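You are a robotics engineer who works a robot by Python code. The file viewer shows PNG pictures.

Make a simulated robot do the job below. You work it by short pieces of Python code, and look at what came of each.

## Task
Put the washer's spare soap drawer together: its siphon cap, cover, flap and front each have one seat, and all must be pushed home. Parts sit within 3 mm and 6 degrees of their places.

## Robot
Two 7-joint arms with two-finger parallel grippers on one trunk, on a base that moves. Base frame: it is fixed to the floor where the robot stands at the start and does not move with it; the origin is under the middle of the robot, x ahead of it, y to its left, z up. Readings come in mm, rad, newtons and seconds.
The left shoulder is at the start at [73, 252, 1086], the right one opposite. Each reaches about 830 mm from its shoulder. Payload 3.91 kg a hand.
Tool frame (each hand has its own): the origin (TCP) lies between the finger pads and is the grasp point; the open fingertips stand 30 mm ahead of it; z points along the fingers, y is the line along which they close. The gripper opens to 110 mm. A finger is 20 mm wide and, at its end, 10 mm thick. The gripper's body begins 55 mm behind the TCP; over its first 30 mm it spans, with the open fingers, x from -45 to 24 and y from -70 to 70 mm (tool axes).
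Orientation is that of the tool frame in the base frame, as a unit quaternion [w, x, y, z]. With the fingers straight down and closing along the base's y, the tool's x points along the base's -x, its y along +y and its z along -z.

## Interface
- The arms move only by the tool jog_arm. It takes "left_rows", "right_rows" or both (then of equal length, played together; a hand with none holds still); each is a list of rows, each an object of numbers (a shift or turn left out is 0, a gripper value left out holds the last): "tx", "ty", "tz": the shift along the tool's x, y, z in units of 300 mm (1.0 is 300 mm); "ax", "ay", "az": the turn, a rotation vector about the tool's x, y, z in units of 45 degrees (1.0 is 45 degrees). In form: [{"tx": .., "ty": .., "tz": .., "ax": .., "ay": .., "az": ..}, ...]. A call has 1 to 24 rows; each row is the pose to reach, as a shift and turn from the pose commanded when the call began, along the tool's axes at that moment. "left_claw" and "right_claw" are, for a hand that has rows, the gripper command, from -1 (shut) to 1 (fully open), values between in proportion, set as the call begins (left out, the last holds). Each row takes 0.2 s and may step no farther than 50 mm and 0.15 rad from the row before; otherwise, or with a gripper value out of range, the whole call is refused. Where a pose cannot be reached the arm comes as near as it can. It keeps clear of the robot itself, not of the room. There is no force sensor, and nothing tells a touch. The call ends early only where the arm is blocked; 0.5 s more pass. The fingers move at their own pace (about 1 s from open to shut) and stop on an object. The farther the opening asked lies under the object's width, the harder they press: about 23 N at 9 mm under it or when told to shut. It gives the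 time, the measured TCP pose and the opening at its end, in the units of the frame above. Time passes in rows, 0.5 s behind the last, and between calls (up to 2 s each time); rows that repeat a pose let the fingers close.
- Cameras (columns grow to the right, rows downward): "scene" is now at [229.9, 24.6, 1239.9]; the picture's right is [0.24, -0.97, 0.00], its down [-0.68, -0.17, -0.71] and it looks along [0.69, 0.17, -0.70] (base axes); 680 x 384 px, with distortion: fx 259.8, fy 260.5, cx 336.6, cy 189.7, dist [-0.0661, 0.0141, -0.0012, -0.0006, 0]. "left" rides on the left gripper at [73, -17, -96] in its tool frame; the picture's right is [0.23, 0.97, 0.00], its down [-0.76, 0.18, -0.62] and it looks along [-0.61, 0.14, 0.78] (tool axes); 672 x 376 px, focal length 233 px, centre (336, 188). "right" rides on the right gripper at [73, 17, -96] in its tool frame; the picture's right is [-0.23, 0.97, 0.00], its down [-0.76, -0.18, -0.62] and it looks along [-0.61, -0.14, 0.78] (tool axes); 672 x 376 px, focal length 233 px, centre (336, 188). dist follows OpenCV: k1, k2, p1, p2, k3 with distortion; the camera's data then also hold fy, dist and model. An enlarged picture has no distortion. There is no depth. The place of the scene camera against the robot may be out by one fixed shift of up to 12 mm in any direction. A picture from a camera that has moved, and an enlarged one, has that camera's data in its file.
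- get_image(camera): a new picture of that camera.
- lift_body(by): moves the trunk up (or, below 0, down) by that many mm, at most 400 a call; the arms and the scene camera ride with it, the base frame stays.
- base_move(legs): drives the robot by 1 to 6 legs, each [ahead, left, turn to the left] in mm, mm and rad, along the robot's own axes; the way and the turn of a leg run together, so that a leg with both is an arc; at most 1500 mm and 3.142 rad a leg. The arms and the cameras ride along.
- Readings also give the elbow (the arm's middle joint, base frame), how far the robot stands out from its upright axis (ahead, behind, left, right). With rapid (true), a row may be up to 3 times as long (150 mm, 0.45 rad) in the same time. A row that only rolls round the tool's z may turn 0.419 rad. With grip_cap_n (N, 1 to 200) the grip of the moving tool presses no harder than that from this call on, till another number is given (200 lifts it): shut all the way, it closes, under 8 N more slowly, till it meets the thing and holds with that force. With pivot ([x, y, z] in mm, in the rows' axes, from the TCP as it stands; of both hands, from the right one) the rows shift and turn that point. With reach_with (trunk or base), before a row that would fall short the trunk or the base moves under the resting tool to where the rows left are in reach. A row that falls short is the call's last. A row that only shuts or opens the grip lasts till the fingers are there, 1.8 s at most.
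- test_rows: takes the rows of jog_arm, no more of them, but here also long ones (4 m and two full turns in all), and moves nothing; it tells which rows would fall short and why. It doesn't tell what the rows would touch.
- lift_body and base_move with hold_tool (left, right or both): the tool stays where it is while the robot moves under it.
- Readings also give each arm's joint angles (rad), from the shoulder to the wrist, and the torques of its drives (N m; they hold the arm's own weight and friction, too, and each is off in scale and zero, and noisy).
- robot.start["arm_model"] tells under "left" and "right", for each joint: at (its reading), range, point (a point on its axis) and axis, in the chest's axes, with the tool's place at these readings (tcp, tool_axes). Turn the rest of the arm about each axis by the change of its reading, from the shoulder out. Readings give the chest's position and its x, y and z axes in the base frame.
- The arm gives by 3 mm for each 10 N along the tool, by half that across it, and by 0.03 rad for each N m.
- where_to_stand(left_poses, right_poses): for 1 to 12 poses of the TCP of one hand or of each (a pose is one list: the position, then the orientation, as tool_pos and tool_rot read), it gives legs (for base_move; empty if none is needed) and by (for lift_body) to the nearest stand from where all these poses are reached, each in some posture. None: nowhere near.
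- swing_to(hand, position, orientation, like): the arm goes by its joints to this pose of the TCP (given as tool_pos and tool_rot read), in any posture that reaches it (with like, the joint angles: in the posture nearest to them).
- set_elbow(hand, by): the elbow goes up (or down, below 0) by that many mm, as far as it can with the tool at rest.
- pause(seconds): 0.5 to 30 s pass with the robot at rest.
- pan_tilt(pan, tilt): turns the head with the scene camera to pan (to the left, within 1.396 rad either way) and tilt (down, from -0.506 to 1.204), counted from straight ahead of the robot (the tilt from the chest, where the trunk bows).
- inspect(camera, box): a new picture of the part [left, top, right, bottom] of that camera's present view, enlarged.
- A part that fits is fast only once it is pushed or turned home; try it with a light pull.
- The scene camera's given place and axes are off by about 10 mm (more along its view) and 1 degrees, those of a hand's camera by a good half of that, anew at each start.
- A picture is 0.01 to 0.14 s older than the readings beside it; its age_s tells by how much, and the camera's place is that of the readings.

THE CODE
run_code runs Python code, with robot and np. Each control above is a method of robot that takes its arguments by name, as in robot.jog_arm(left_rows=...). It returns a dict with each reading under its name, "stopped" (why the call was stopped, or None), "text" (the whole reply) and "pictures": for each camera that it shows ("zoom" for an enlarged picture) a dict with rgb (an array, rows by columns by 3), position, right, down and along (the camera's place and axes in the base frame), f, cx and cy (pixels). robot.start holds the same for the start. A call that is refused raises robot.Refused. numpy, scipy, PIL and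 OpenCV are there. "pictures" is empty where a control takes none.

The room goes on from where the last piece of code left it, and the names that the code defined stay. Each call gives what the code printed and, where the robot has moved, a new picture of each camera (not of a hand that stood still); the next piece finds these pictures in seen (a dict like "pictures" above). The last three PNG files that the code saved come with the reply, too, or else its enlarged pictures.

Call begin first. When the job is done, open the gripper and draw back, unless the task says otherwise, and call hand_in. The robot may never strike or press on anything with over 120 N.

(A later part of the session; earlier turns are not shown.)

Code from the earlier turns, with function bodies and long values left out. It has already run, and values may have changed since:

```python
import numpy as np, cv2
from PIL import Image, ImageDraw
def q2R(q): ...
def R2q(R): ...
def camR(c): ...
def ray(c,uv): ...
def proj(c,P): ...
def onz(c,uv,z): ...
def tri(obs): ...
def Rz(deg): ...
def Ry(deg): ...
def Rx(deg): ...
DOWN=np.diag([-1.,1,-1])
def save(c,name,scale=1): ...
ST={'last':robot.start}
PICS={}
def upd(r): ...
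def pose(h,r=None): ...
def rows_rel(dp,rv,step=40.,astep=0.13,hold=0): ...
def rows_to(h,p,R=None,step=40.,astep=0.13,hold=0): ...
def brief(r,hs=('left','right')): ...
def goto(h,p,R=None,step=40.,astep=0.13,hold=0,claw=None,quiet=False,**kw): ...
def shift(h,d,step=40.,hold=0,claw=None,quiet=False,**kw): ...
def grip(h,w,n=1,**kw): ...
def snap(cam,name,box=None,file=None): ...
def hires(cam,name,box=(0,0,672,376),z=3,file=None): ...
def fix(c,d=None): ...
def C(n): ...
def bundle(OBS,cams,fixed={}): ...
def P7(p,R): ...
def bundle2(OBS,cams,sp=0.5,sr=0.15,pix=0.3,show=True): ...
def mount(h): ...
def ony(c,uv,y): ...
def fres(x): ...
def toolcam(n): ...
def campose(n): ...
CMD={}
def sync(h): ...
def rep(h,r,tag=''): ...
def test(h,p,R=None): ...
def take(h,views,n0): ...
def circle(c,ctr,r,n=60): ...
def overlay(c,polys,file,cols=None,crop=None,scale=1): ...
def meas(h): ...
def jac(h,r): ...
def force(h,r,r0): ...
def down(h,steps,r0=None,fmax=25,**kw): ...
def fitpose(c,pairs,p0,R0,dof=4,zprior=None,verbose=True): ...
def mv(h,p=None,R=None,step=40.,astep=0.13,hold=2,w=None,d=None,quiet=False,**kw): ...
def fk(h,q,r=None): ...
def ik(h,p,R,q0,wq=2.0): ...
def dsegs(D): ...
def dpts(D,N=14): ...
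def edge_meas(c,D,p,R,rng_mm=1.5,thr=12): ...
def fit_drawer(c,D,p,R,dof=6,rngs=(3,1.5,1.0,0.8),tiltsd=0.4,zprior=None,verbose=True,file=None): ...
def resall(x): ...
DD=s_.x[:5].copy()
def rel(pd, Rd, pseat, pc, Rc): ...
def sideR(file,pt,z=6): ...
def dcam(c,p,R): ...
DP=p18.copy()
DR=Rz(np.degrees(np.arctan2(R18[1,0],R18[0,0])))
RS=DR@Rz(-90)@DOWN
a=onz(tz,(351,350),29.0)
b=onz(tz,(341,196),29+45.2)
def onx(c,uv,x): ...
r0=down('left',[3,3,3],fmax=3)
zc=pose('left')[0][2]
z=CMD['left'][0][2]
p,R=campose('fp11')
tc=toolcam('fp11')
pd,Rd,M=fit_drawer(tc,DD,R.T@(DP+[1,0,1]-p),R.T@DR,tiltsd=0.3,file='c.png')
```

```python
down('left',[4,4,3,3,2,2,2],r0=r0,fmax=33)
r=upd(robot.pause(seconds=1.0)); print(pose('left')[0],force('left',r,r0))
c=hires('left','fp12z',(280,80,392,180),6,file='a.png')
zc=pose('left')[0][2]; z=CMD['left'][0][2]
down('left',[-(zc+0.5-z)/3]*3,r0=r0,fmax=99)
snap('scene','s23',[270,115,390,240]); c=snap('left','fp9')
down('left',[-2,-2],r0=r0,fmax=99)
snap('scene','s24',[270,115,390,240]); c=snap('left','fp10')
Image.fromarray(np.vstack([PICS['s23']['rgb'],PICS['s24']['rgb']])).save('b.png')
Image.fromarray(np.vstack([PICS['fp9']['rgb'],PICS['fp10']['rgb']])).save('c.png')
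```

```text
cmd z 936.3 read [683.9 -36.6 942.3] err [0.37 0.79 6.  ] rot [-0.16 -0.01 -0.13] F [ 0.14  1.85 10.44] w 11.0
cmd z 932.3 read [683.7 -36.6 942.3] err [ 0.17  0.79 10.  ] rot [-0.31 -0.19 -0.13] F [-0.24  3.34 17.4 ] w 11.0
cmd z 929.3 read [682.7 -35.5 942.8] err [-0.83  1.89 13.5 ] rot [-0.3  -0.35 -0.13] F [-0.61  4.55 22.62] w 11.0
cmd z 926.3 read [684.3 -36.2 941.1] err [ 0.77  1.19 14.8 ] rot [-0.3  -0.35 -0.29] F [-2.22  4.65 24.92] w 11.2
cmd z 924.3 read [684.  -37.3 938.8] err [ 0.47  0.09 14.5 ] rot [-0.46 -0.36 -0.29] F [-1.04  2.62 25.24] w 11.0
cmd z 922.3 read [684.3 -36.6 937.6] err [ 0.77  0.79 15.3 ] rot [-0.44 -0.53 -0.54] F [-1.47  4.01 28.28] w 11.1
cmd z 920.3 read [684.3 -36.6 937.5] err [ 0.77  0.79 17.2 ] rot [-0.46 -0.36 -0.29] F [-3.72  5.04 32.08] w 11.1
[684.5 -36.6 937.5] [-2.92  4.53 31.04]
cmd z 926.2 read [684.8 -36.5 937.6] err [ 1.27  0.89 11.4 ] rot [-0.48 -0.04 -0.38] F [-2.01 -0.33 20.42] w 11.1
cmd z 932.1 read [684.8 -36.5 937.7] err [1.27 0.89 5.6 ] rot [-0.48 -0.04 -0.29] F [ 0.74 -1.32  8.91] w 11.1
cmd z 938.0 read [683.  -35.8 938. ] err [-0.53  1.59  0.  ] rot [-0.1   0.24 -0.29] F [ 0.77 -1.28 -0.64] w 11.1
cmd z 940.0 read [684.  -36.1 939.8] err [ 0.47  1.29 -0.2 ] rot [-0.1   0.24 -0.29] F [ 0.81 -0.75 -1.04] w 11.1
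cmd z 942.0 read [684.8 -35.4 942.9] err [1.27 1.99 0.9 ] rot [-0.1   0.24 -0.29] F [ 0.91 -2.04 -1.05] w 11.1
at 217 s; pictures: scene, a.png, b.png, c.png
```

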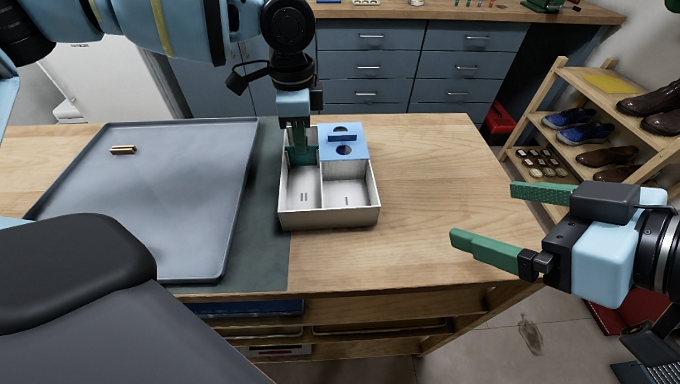

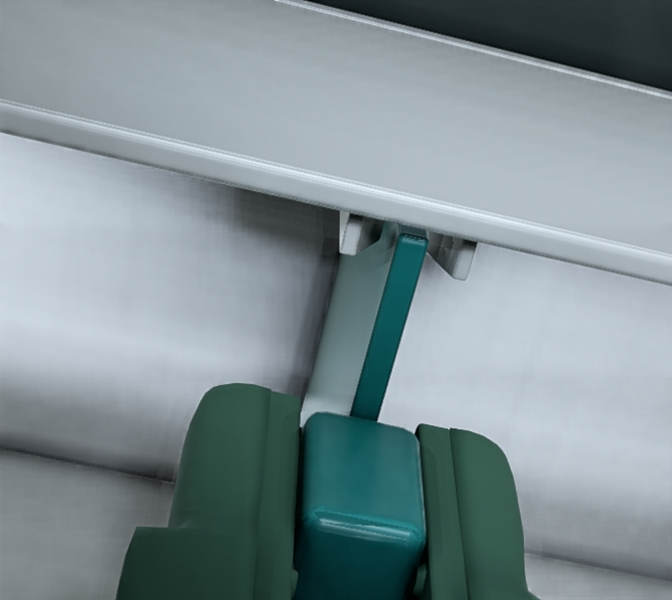

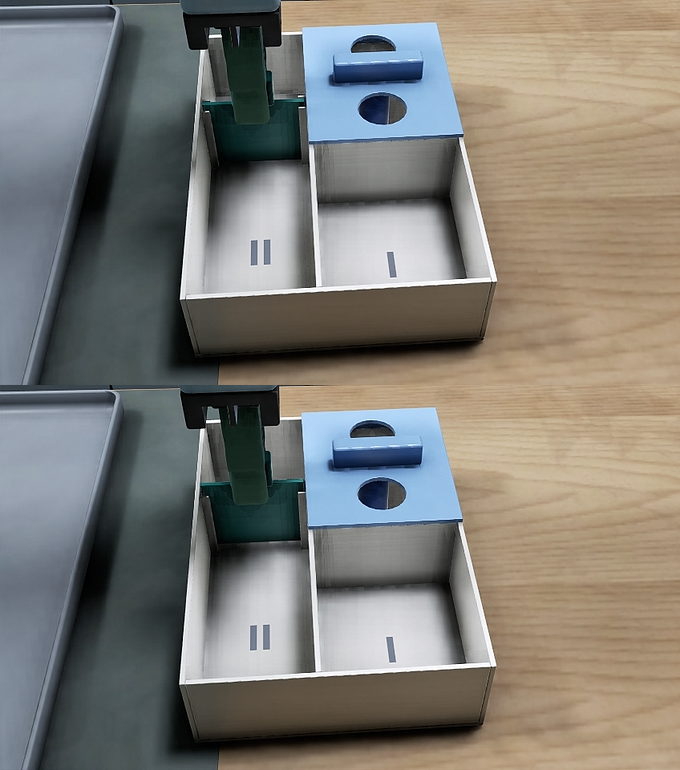

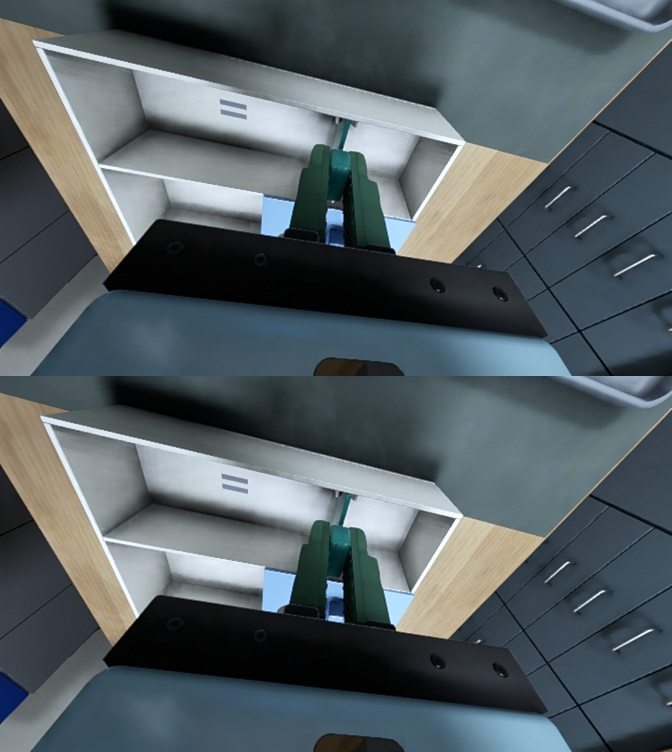

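```python
down('left',[2,2,2],r0=r0,fmax=3)
mv('left',w=34,hold=4)
mv('left',d=[0,0,45],step=15)
p=DP+DR@[175,123,0]; 
Rb=DR@Rz(-170)@DOWN
print(test('left',[p[0],p[1],990],Rb))
mv('left',[p[0],p[1],990],Rb,w=110,hold=3)
c=snap('left','_t'); uv=proj(C('_t'),DP+DR@[148.4,123,-15])[0]; print(uv)
c=hires('left','l21h',(int(uv[0]-80),int(uv[1]-60),int(uv[0]+80),int(uv[1]+60)),6,file='a.png')
```

```text
cmd z 940.0 read [684.4 -36.  940.3] err [0.87 1.39 0.3 ] rot [-0.1   0.24 -0.29] F [ 0.69 -1.12  0.27] w 11.1
cmd z 938.0 read [683.7 -34.9 937.9] err [ 0.17  2.49 -0.1 ] rot [-0.1   0.24 -0.13] F [ 0.85 -0.93 -0.15] w 11.1
cmd z 936.0 read [684.  -34.9 937.8] err [0.47 2.49 1.8 ] rot [-0.19  0.31 -0.29] F [-0.48  0.04  3.11] w 11.1
force limit
left cmd [683.53 -37.39 936.  ] read-cmd [-0.03  3.09  0.2 ] [-0.26  0.22  0.19] w 33.8 
left cmd [683.53 -37.39 981.  ] read-cmd [ 1.77  1.19 -0.1 ] [-0.26  0.22  0.19] w 33.8 
True
left cmd [707.53 -30.71 990.  ] read-cmd [2.47 1.11 0.4 ] [-0.28  0.3  -0.09] w 109.5 
[325.59 149.86]
at 224 s; pictures: scene, left, a.png
```

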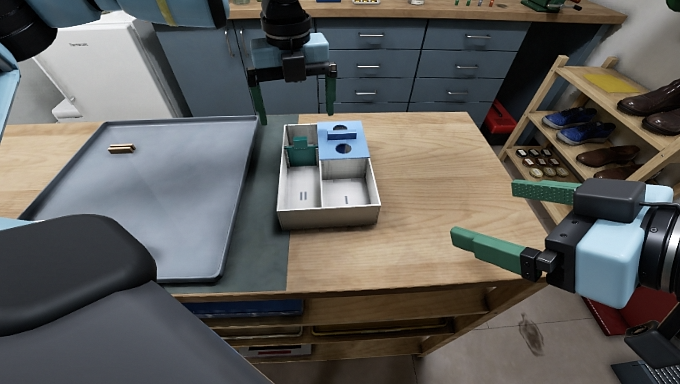

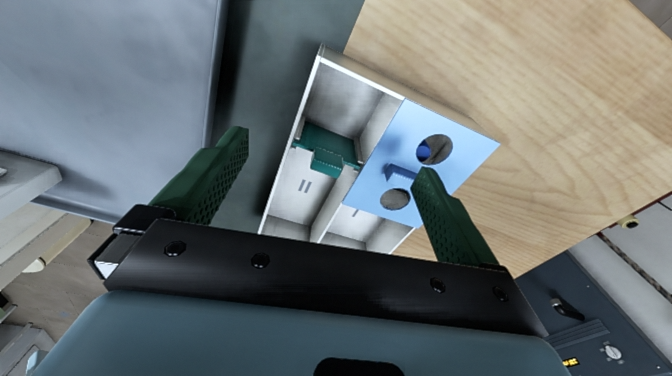

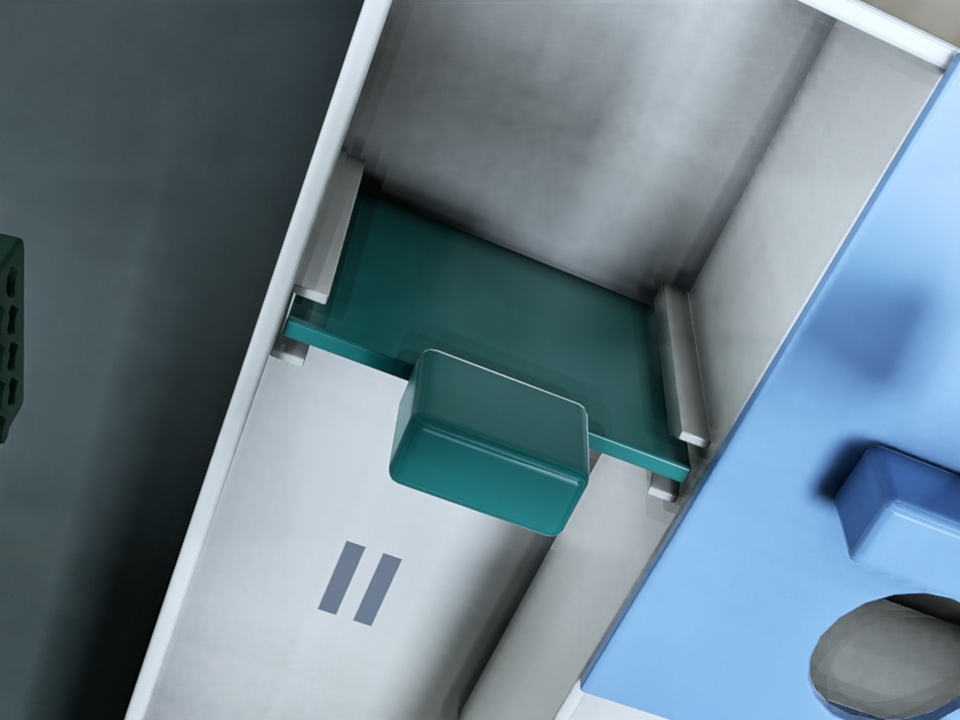

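```python
c=hires('left','l21b',(200,20,540,250),3)
c=C('l21b'); p21,R21,M=fit_drawer(c,DD,DP+[1,0,0.5],DR,tiltsd=0.15,file='c.png')
d21=dcam(C('l21h'),p21,R21)
print('top corners',onx(d21,(287,326),148.4),onx(d21,(687,473),148.4),'bottom edge',onx(d21,(380,197),149.9),onx(d21,(640,299),149.9))
print('rib foot',onx(d21,(364,162),154.2),onx(d21,(667,285),154.2),'rib top',onx(d21,(326,297),154.2),onx(d21,(684,432),154.2))
print('IIa',[onz(d21,(341,577),z) for z in (-50,-51,-52)])
kn=p21+R21@[148.4,123,17.4]
mv('left',[kn[0]-1,kn[1]-1.5,985],RS,w=0,hold=5)
c=hires('left','fp13z',(280,70,392,170),6,file='a.png')
snap('scene','s26',[265,100,345,170],'b.png');
```

```text
drawer fit: n 70 med|e| 0.08 p [ 558.3  -182.26  914.7 ] rot vs start [ 0.01  0.01 -0.17]
top corners [148.4  154.03  -1.59] [148.4   92.09  -1.96] bottom edge [149.9  146.03 -49.06] [149.9   98.32 -49.91]
rib foot [154.2  150.35 -49.83] [154.2   95.22 -49.84] rib top [154.2  150.37  -2.67] [154.2   95.46  -2.84]
IIa [array([ 69.68, 126.97, -50.  ]), array([ 68.87, 126.83, -51.  ]), array([ 68.06, 126.7 , -52.  ])]
left cmd [683.07 -37.7  985.  ] read-cmd [-0.17  2.4  -1.3 ] [-0.12  0.4   0.19] w 0.0
at 227 s; pictures: scene, left, c.png, a.png, b.png
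```

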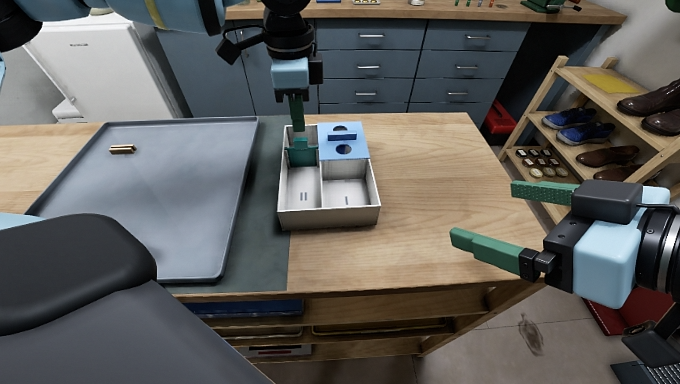

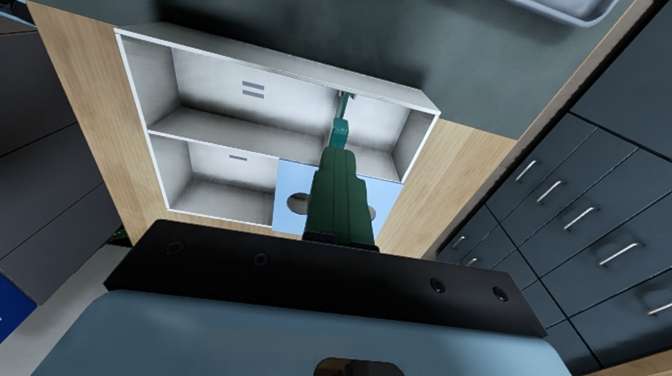

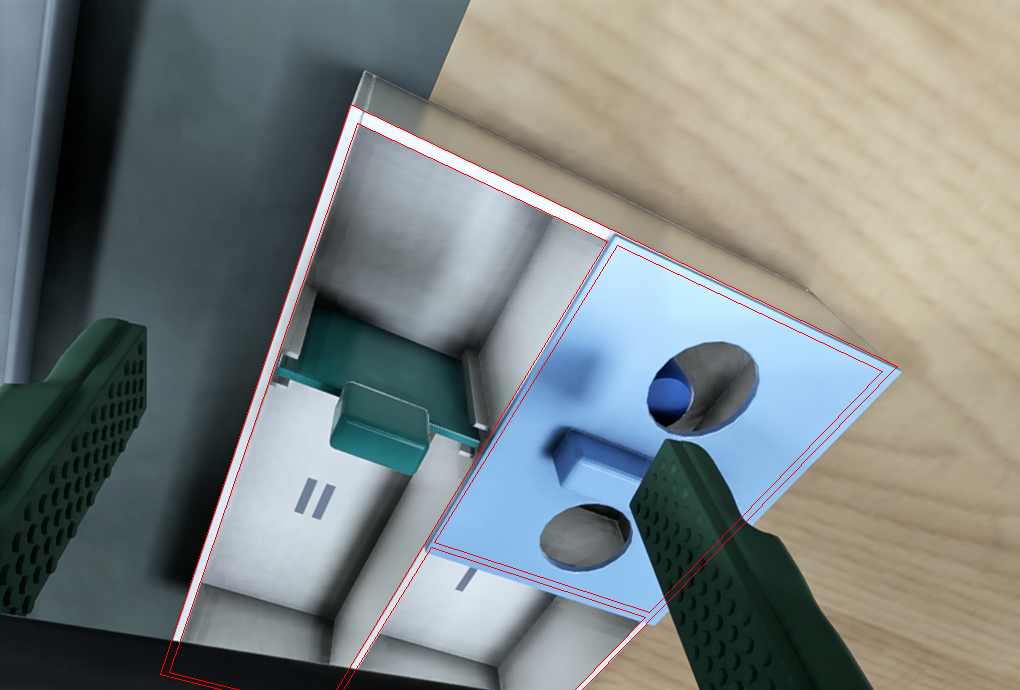

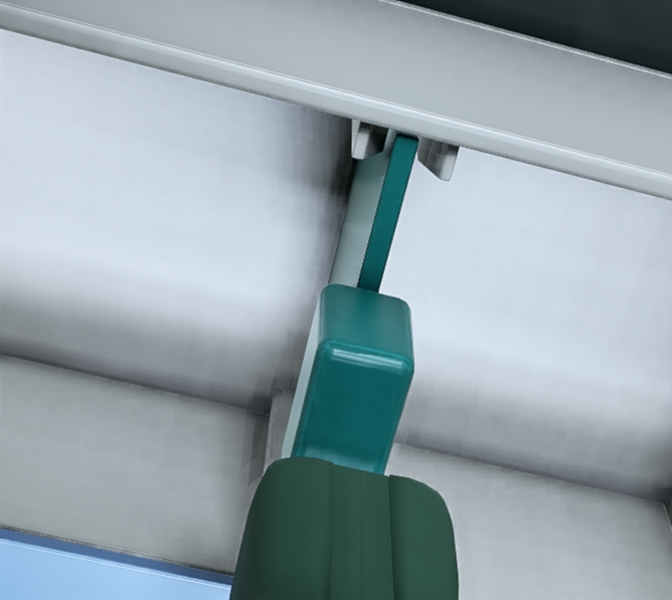

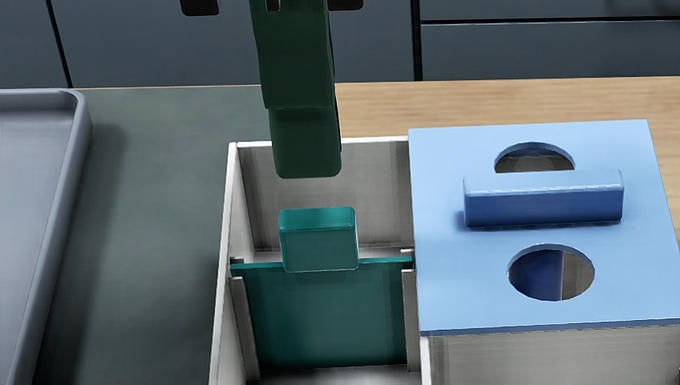

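```python
mv('left',d=DR@[0.3,-1.5,0])
r0=down('left',[6,6,5,3,2,2,2],fmax=4)
c=hires('left','fp14z',(280,80,392,180),6,file='a.png')
down('left',[4,4,4,3,3,2,2,2,2],r0=r0,fmax=44)
r=upd(robot.pause(seconds=1.0)); print(pose('left')[0],force('left',r,r0))
c=hires('left','fp15z',(280,80,392,180),6,file='c.png')
snap('scene','s27',[265,100,345,170],'b.png')
zc=pose('left')[0][2]; z=CMD['left'][0][2]
down('left',[-(zc+3-z)/3]*3,r0=r0,fmax=99);
```

```text
left cmd [683.62 -39.13 985.  ] read-cmd [ 1.18  1.63 -0.1 ] [-0.12  0.4   0.19] w 0.0 
cmd z 979.0 read [684.8 -37.9 977.7] err [ 1.18  1.23 -1.3 ] rot [-0.12  0.4   0.19] F [-0. -0. -0.] w 0.0
cmd z 973.0 read [686.  -36.8 972.8] err [ 2.38  2.33 -0.2 ] rot [-0.12  0.4   0.19] F [ 0.02  0.04 -0.4 ] w 0.0
cmd z 968.0 read [684.5 -37.7 968.5] err [0.88 1.43 0.5 ] rot [-0.12  0.4   0.19] F [-0.   -0.16  0.08] w 0.0
cmd z 965.0 read [684.8 -36.9 963.4] err [ 1.18  2.23 -1.6 ] rot [-0.12  0.4   0.19] F [ 0.05 -0.14  0.16] w 0.0
cmd z 963.0 read [685.3 -37.8 962.4] err [ 1.68  1.33 -0.6 ] rot [-0.19  0.31  0.19] F [ 0.41 -0.43  1.02] w 0.0
cmd z 961.0 read [685.2 -37.8 962.4] err [1.58 1.33 1.4 ] rot [-0.19  0.31  0.19] F [0.55 0.01 3.12] w 0.0
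cmd z 959.0 read [685.1 -37.8 962.4] err [1.48 1.33 3.4 ] rot [-0.1   0.24  0.19] F [0.59 0.86 6.65] w 0.0
force limit
cmd z 955.0 read [685.  -37.8 962.4] err [1.38 1.33 7.4 ] rot [-0.09  0.07  0.19] F [ 0.18  2.64 13.79] w 0.0
cmd z 951.0 read [684.8 -37.9 962.3] err [ 1.18  1.23 11.3 ] rot [-0.07 -0.09  0.19] F [-0.13  4.35 20.78] w 0.0
cmd z 947.0 read [684.7 -37.3 963.2] err [ 1.08  1.83 16.2 ] rot [-0.3  -0.35  0.12] F [ 0.04  3.1  27.45] w 0.0
cmd z 944.0 read [684.4 -37.3 963.2] err [ 0.78  1.83 19.2 ] rot [-0.21 -0.42  0.19] F [-0.08  4.12 32.61] w 0.0
cmd z 941.0 read [684.3 -37.4 963.2] err [ 0.68  1.73 22.2 ] rot [-0.19 -0.59  0.19] F [-0.32  5.24 37.56] w 0.0
cmd z 939.0 read [684.2 -37.4 963.2] err [ 0.58  1.73 24.2 ] rot [-0.11 -0.66  0.19] F [-0.39  6.22 41.19] w 0.0
cmd z 937.0 read [684.2 -37.4 963.2] err [ 0.58  1.73 26.2 ] rot [-0.09 -0.82  0.19] F [-0.55  6.99 44.57] w 0.0
force limit
[684.2 -37.5 963.2] [-0.92  7.33 44.65]
cmd z 946.7 read [684.6 -37.5 963.2] err [ 0.98  1.63 16.47] rot [ 0.03 -0.32  0.03] F [-0.68  4.09 29.39] w 0.0
cmd z 956.5 read [685.  -37.5 963.3] err [1.38 1.63 6.83] rot [0.   0.   0.03] F [ 0.11  2.99 13.76] w 0.0
cmd z 966.2 read [684.7 -38.2 964.3] err [ 1.08  0.93 -1.9 ] rot [-0.12  0.4   0.03] F [ 0.57 -0.32 -1.02] w 0.0
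at 241 s; pictures: scene, left, a.png, c.png, b.png
```

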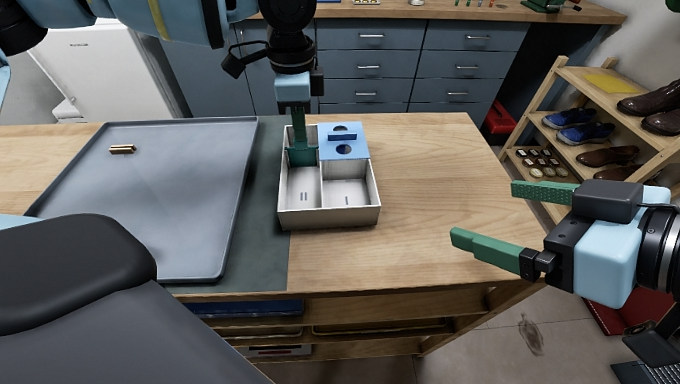

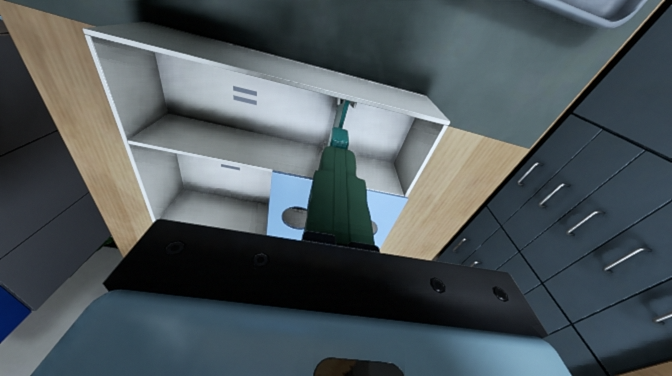

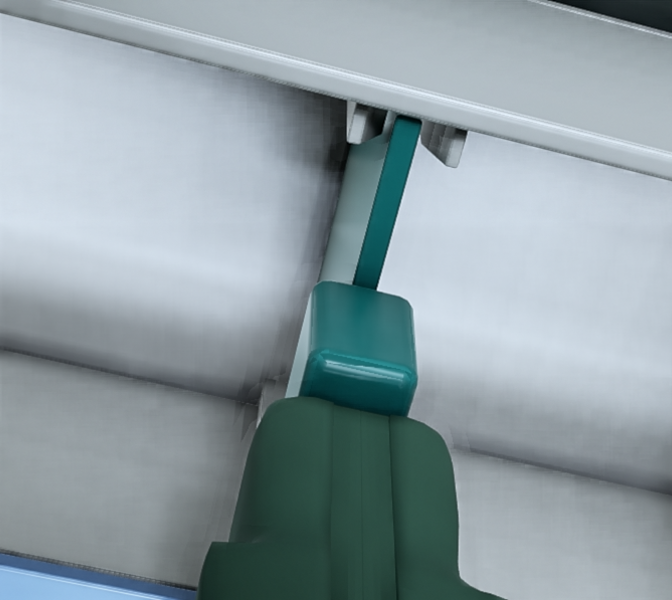

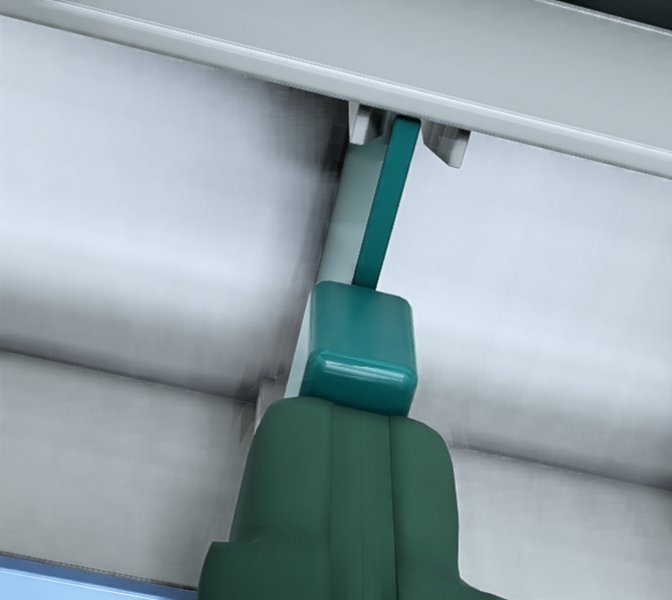

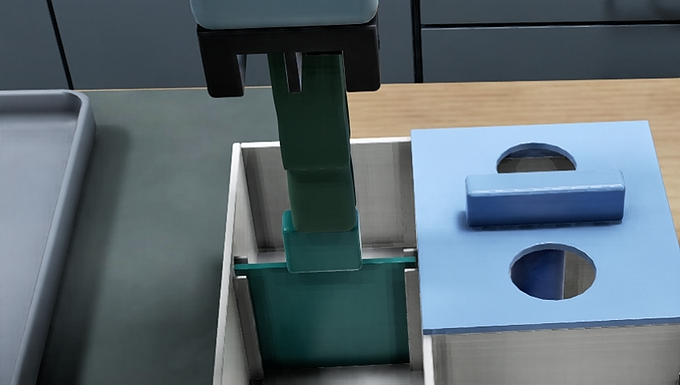

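```python
mv('left',d=[0,0,4])
mv('left',w=34,hold=3)
mv('left',[683.6,-38.0,944.5],step=10)
mv('left',w=0,hold=6)
r0=down('left',[0.3],fmax=99)
snap('scene','s23',[270,115,390,240]); c=snap('left','fp9')
down('left',[-2,-2],r0=r0,fmax=99)
snap('scene','s24',[270,115,390,240]); c=snap('left','fp10')
Image.fromarray(np.vstack([PICS['s23']['rgb'],PICS['s24']['rgb']])).save('b.png')
Image.fromarray(np.vstack([PICS['fp9']['rgb'],PICS['fp10']['rgb']])).save('c.png')
```

```text
left cmd [683.62 -39.13 970.2 ] read-cmd [1.28 2.33 1.7 ] [-0.12  0.4   0.03] w 0.0 
left cmd [683.62 -39.13 970.2 ] read-cmd [ 0.48  1.33 -0.7 ] [-0.12  0.4   0.03] w 33.8 
left cmd [683.6 -38.  944.5] read-cmd [0.4 1.7 0.4] [-0.12  0.4   0.03] w 33.8 
left cmd [683.6 -38.  944.5] read-cmd [0.5 1.6 0.5] [-0.12  0.4   0.03] w 10.8 
cmd z 944.2 read [684.  -36.4 944.9] err [0.4 1.6 0.7] rot [-0.19  0.31  0.36] F [-0. -0. -0.] w 10.8
cmd z 946.2 read [683.3 -35.5 945.7] err [-0.3  2.5 -0.5] rot [-0.2   0.47  0.19] F [-0.02 -0.44 -2.82] w 10.8
cmd z 948.2 read [684.3 -36.3 947.8] err [ 0.7  1.7 -0.4] rot [-0.2   0.47  0.19] F [-0.05 -0.55 -2.43] w 10.8
at 247 s; pictures: scene, left, b.png, c.png
```

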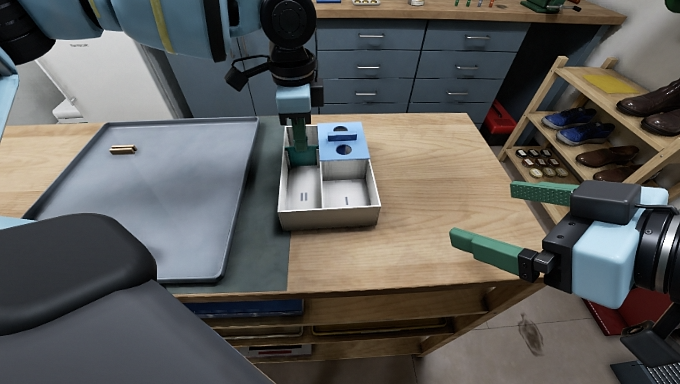

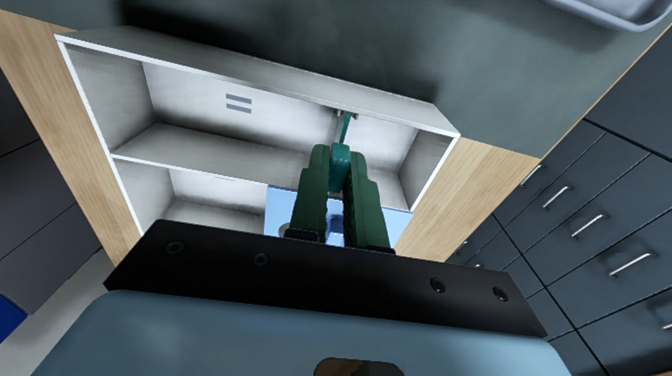

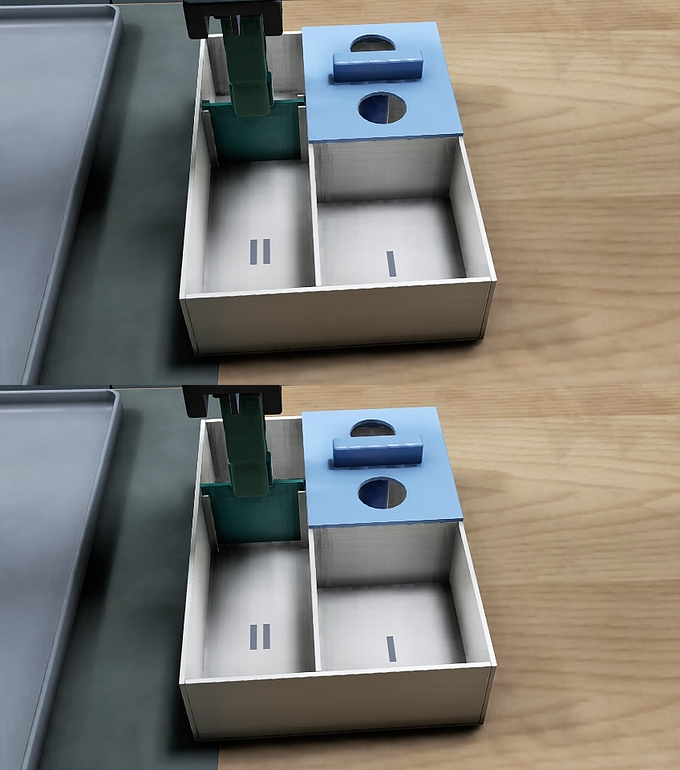

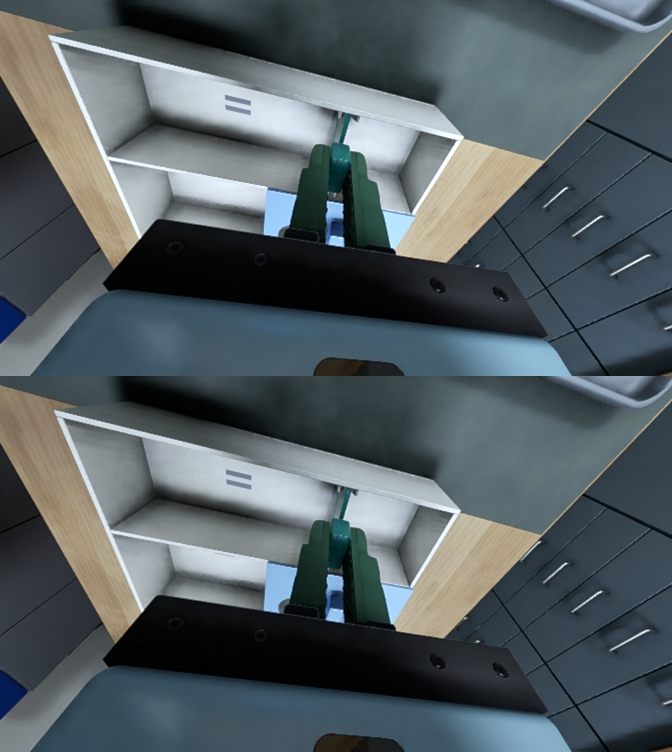

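```python
def flapview(name): return snap('scene',name,[280,130,325,175])
flapview('t0')
mv('left',w=0,hold=5,grip_cap_n=1.5)
flapview('t1')
down('left',[-2,-2],r0=r0,fmax=99)
flapview('t2')
Image.fromarray(np.hstack([PICS[k]['rgb'][:,130:550] for k in ['t0','t1','t2']])).save('a.png')
```

```text
left cmd [683.6 -38.  948.2] read-cmd [ 0.7  1.8 -0.4] [-0.2   0.47  0.19] w 11.5 
cmd z 950.2 read [684.7 -36.  948.9] err [ 1.1  2.  -1.3] rot [-0.2   0.47  0.19] F [-0.58 -0.45 -2.68] w 11.5
cmd z 952.2 read [683.7 -37.3 951. ] err [ 0.1  0.7 -1.2] rot [-0.2   0.47  0.19] F [-0.05 -0.43 -2.37] w 11.5
at 250 s; pictures: scene, left, a.png
```

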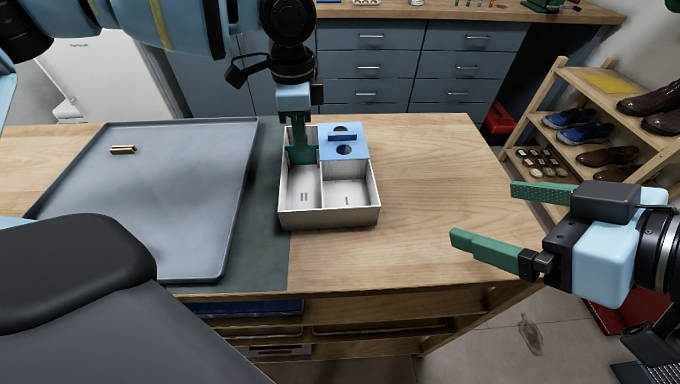

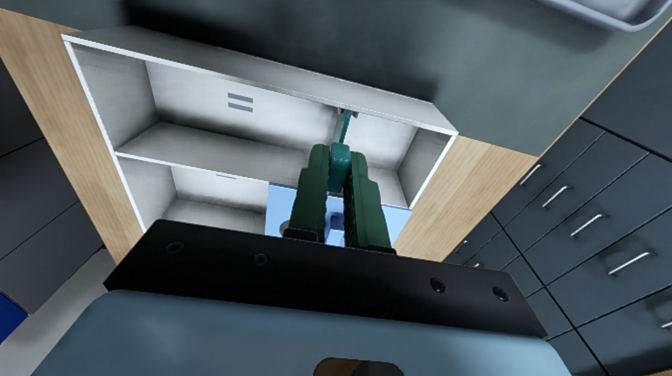

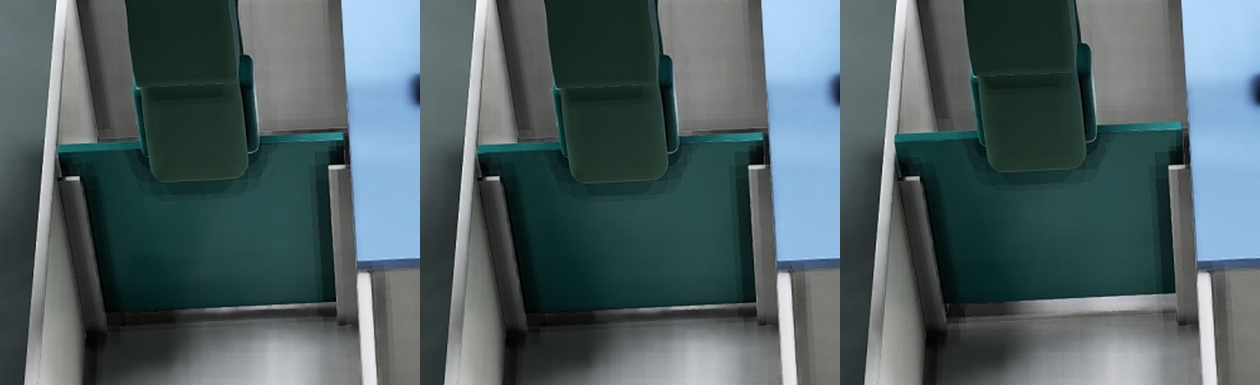

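```python
mv('left',w=0,hold=4,grip_cap_n=200)
r0=down('left',[2,2,2,2,2,3,3,3],fmax=18)
zc=pose('left')[0][2]; z=CMD['left'][0][2]
down('left',[-(zc-0.5-z)/2]*2,r0=r0,fmax=99)
flapview('t0')
mv('left',w=0,hold=5,grip_cap_n=1)
flapview('t1')
down('left',[-1.5,-1.5,-2,-2],r0=r0,fmax=99)
flapview('t2')
Image.fromarray(np.hstack([PICS[k]['rgb'][:,130:550] for k in ['t0','t1','t2']])).save('a.png')
```

```text
left cmd [683.6 -38.  952.2] read-cmd [ 0.9  2.3 -1.3] [-0.2   0.47  0.19] w 10.9 
cmd z 950.2 read [684.3 -35.3 948.4] err [ 0.7  2.7 -1.8] rot [-0.2   0.47  0.19] F [-0. -0. -0.] w 10.9
cmd z 948.2 read [684.5 -37.3 947.4] err [ 0.9  0.7 -0.8] rot [-0.2   0.47  0.19] F [ 0.43 -0.61 -0.95] w 10.9
cmd z 946.2 read [685.5 -36.  945.9] err [ 1.9  2.  -0.3] rot [-0.2   0.47  0.19] F [-0.03  0.01 -0.12] w 10.9
cmd z 944.2 read [685.3 -36.9 943.8] err [ 1.7  1.1 -0.4] rot [-0.1   0.24  0.19] F [0.15 0.17 2.05] w 10.9
cmd z 942.2 read [684.8 -37.1 943.7] err [1.2 0.9 1.5] rot [-0.16 -0.01  0.03] F [1.59 0.5  4.74] w 10.9
cmd z 939.2 read [684.5 -37.  944.6] err [0.9 1.  5.4] rot [-0.16 -0.01  0.03] F [0.38 0.1  9.89] w 10.9
cmd z 936.2 read [684.4 -37.2 944.5] err [0.8 0.8 8.3] rot [-0.16 -0.01  0.03] F [-0.13  2.51 15.39] w 10.9
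cmd z 933.2 read [684.3 -37.3 944.5] err [ 0.7  0.7 11.3] rot [-0.24 -0.1   0.03] F [-0.5   2.81 20.59] w 10.9
force limit
cmd z 938.6 read [684.2 -37.3 944.5] err [0.6 0.7 5.9] rot [-0.06 -0.25  0.19] F [ 1.57  0.42 11.85] w 10.9
cmd z 944.0 read [684.6 -36.5 944.7] err [1.  1.5 0.7] rot [-0.26  0.22  0.12] F [ 0.32 -1.08  1.56] w 10.9
left cmd [683.6 -38.  944. ] read-cmd [0.8 1.5 0.6] [-0.25  0.06  0.12] w 11.9 
cmd z 945.5 read [684.4 -36.  943.9] err [ 0.8  2.  -1.6] rot [-0.26  0.22  0.12] F [ 0.21 -0.43 -0.16] w 11.9
cmd z 947.0 read [684.6 -36.1 946.6] err [ 1.   1.9 -0.4] rot [-0.26  0.22  0.12] F [ 0.18 -0.43 -0.97] w 11.9
cmd z 949.0 read [684.  -36.3 947.6] err [ 0.4  1.7 -1.4] rot [-0.25  0.06  0.12] F [ 0.06 -0.31 -0.66] w 11.9
cmd z 951.0 read [683.9 -35.5 949.4] err [ 0.3  2.5 -1.6] rot [-0.26  0.22  0.12] F [ 0.31 -0.26 -1.1 ] w 11.9
at 260 s; pictures: scene, a.png
```

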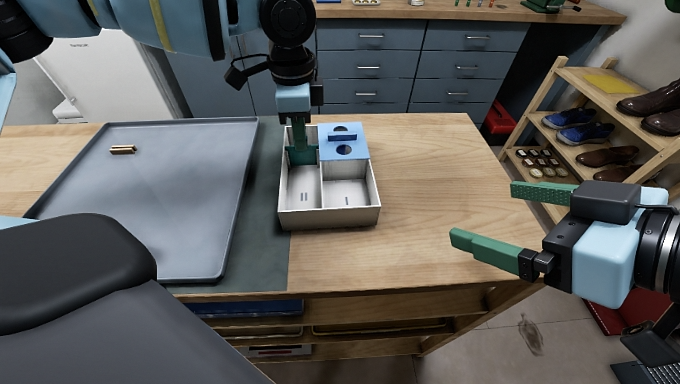

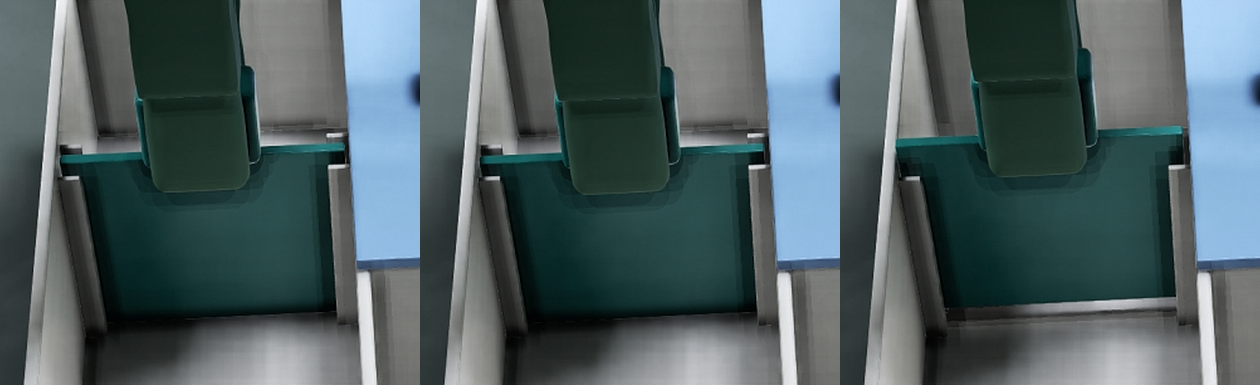

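```python
mv('left',w=0,hold=4,grip_cap_n=200)
down('left',[-10,-15,-15,-15],r0=r0,fmax=99)
mv('left',d=[0,0,20])
print(ST['last']['left_joint angles'])
Rflip=Rz(180)@RS
mv('left',R=Rz(90)@RS)
mv('left',R=Rflip)
print(ST['last']['left_joint angles'])
mv('left',d=[0,0,-20],step=10)
c=hires('left','fq1',(150,0,600,230),3)
p,R=campose('fq1'); tc=toolcam('fq1')
pd,Rd,M=fit_drawer(tc,DD,R.T@(DP+[1,0,0.5]-p),R.T@DR,tiltsd=0.1,file='a.png'); print('world',p+R@pd)
c=hires('left','fq1z',(290,60,402,160),6,file='c.png')
snap('scene','s28',[265,100,345,170],'b.png');
```

```text
left cmd [683.6 -38.  951. ] read-cmd [ 0.4  2.4 -1.6] [-0.25  0.06  0.12] w 11.1 
cmd z 961.0 read [683.5 -36.2 959.1] err [-0.1  1.8 -1.9] rot [-0.26  0.22  0.12] F [ 0.11 -0.5  -1.15] w 11.1
cmd z 976.0 read [682.9 -35.9 974.9] err [-0.7  2.1 -1.1] rot [-0.25  0.06  0.12] F [ 0.18 -0.41 -1.05] w 11.1
cmd z 991.0 read [683.3 -36.4 989. ] err [-0.3  1.6 -2. ] rot [-0.26  0.22  0.12] F [ 0.3  -0.38 -1.35] w 11.1
cmd z 1006.0 read [ 683.4  -37.2 1004.7] err [-0.2  0.8 -1.3] rot [-0.25  0.06  0.12] F [-0.1  -0.14 -0.98] w 11.1
left cmd [ 683.6  -38.  1026. ] read-cmd [ 0.8  2.6 -0.9] [-0.25  0.06  0.12] w 11.1 
[-0.433, 2.206, 1.11, 1.756, 1.927, -1.555, -0.19]
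left cmd [ 683.6  -38.  1026. ] read-cmd [ 1.1  2.  -0.8] [-0.03  0.34 -0.27] w 11.1 
left cmd [ 683.6  -38.  1026. ] read-cmd [ 1.4  1.9 -0.9] [-0.19  0.31 -0.05] w 11.1 
[-0.194, 2.318, 0.761, 1.751, 2.093, -1.379, 2.859]
left cmd [ 683.6  -38.  1006. ] read-cmd [ 2.2  2.2 -0.9] [-0.19  0.31 -0.05] w 11.1 
drawer fit: n 101 med|e| 0.09 p [124.2  148.61  92.35] rot vs start [ 0.01  0.   -0.12]
world [ 557.02 -183.74  913.69]
at 274 s; pictures: scene, left, a.png, c.png, b.png
```

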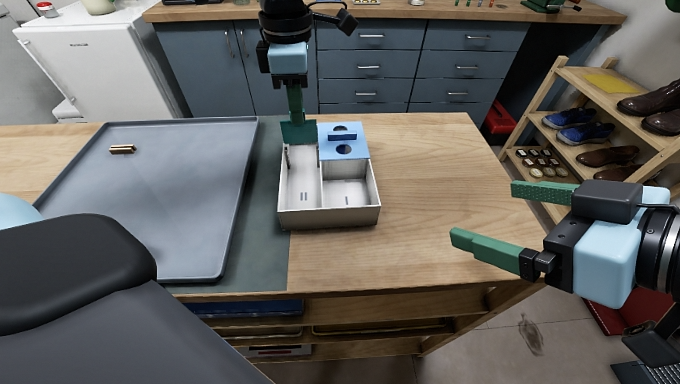

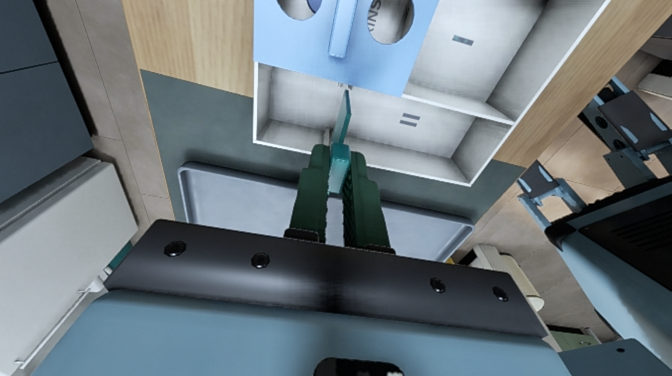

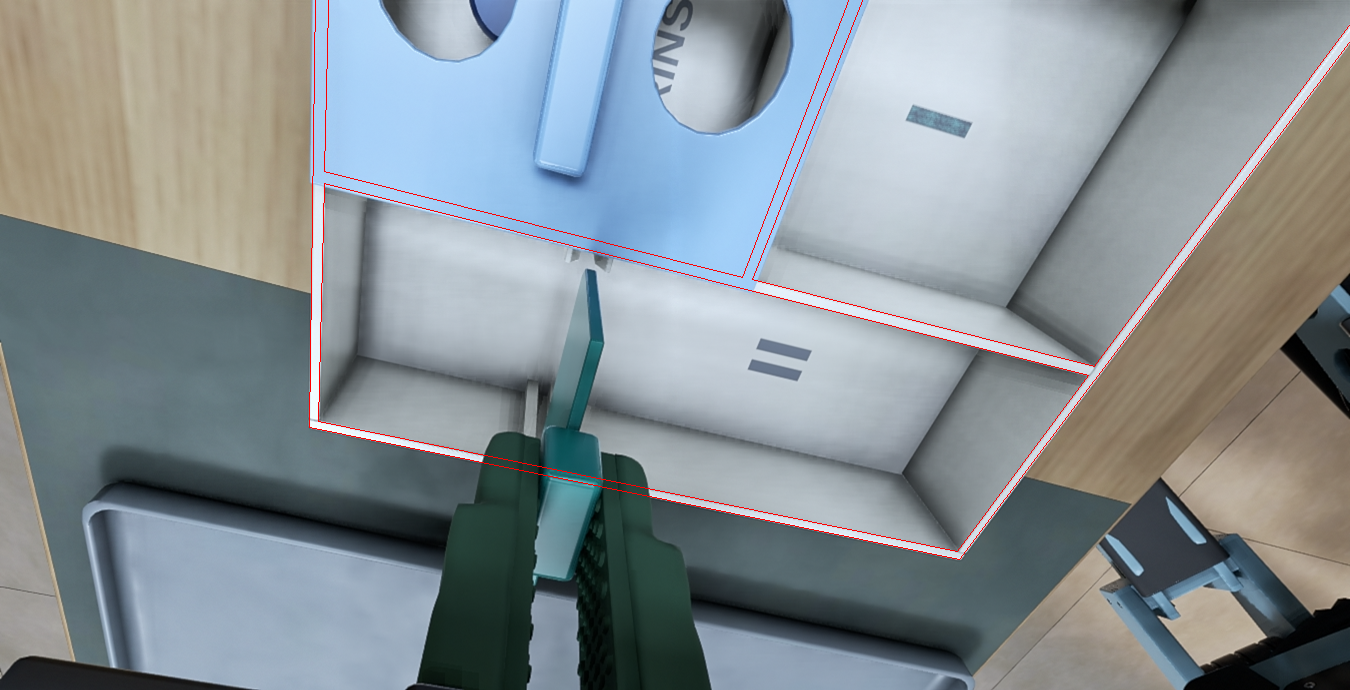

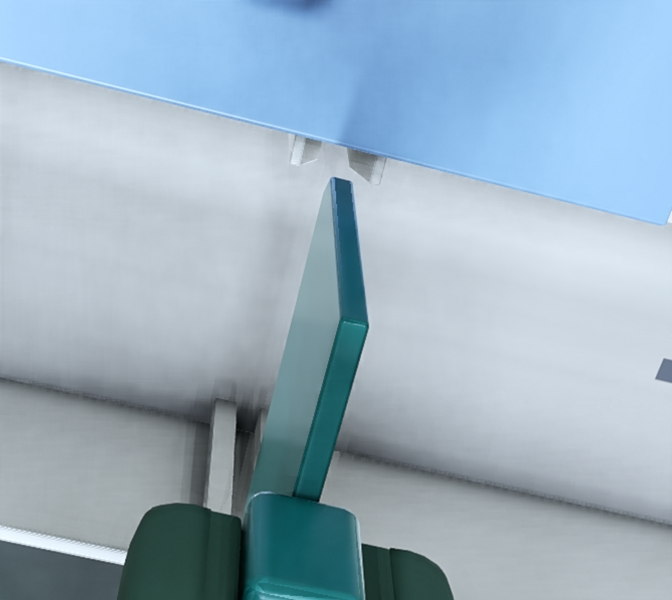

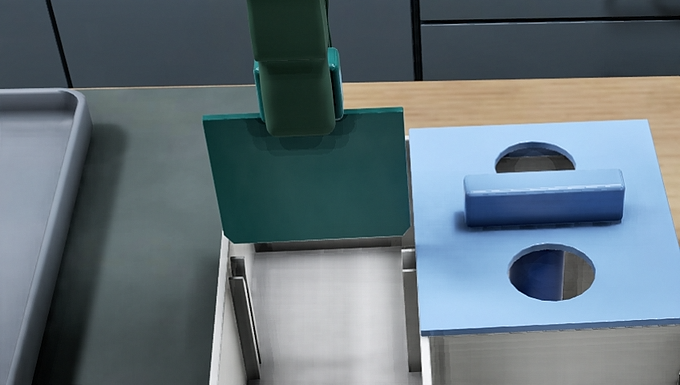

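```python
tz=toolcam('fq1z'); dz=dcam(tz,pd,Rd)
print('ribs',onz(dz,(292,163),-3.0),onz(dz,(380,184),-3.0))
a=onz(tz,(355,323),30.8); b=onz(tz,(341,179),30.8+45.2); print(a,b)
for q in (a,b): print(Rd.T@(q-pd))
s=C('s28')
ps,Rs=fitpose(s,[((105.7,90.8,2.5),(421,332)),((217.3,0,2.5),(647,119)),((142.9,155.3,-3.2),(230,280)),((153.9,155.3,-3.2),(228,258)),((217.3,90.8,2.5),(409,128))],DP+[-9,-7,12],DR)
ds=dcam(s,ps,Rs); e1f=(Rd.T@(b-pd))[0]-1.5
Q=[onx(ds,uv,e1f) for uv in [(202,119),(403,111),(223,234),(410,228)]]
for q in Q: print(q)
bd=Rd.T@(b-pd); e2c=((bd[1]+31.1)+(Q[2][1]+Q[3][1])/2)/2
print('corr',148.4-bd[0],123.05-e2c)
mv('left',d=DR@[148.4-bd[0],123.05-e2c,0])
r0=down('left',[3,3,2],fmax=3)
c=hires('left','fq2z',(290,60,402,160),6,file='a.png')
snap('scene','s29',[265,100,345,170],'b.png');
```

```text
ribs [153.77  95.43  -3.  ] [141.92  95.34  -3.  ]
[33.08 -0.13 30.8 ] [33.06 -0.22 76.  ]
[149.12  91.49  60.05]
[148.94  91.21  14.85]
fit [ 548.66 -191.41  927.64] rot [-0.61] res px [-0.4 -2.   1.1 -0.8 -1.9 -0.2  1.7  1.2 -0.5  1.9]
[147.44 154.42  57.72]
[147.44  91.94  57.12]
[147.44 154.81  12.83]
[147.44  92.27  11.22]
corr -0.5351432659655018 0.1243496277889875
left cmd [ 683.05  -37.97 1006.  ] read-cmd [ 2.75  2.07 -0.6 ] [-0.19  0.31 -0.13] w 11.1 
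cmd z 1003.0 read [ 684.7  -35.7 1003. ] err [1.65 2.27 0.  ] rot [-0.19  0.31 -0.13] F [-0. -0. -0.] w 11.1
cmd z 1000.0 read [683.6 -36.3 999.3] err [ 0.55  1.67 -0.7 ] rot [-0.19  0.31 -0.13] F [ 0.11 -0.1  -0.42] w 11.1
cmd z 998.0 read [684.2 -36.  997.9] err [ 1.15  1.97 -0.1 ] rot [-0.19  0.31 -0.13] F [ 0.01 -0.07 -0.02] w 11.1
at 276 s; pictures: scene, left, a.png, b.png
```

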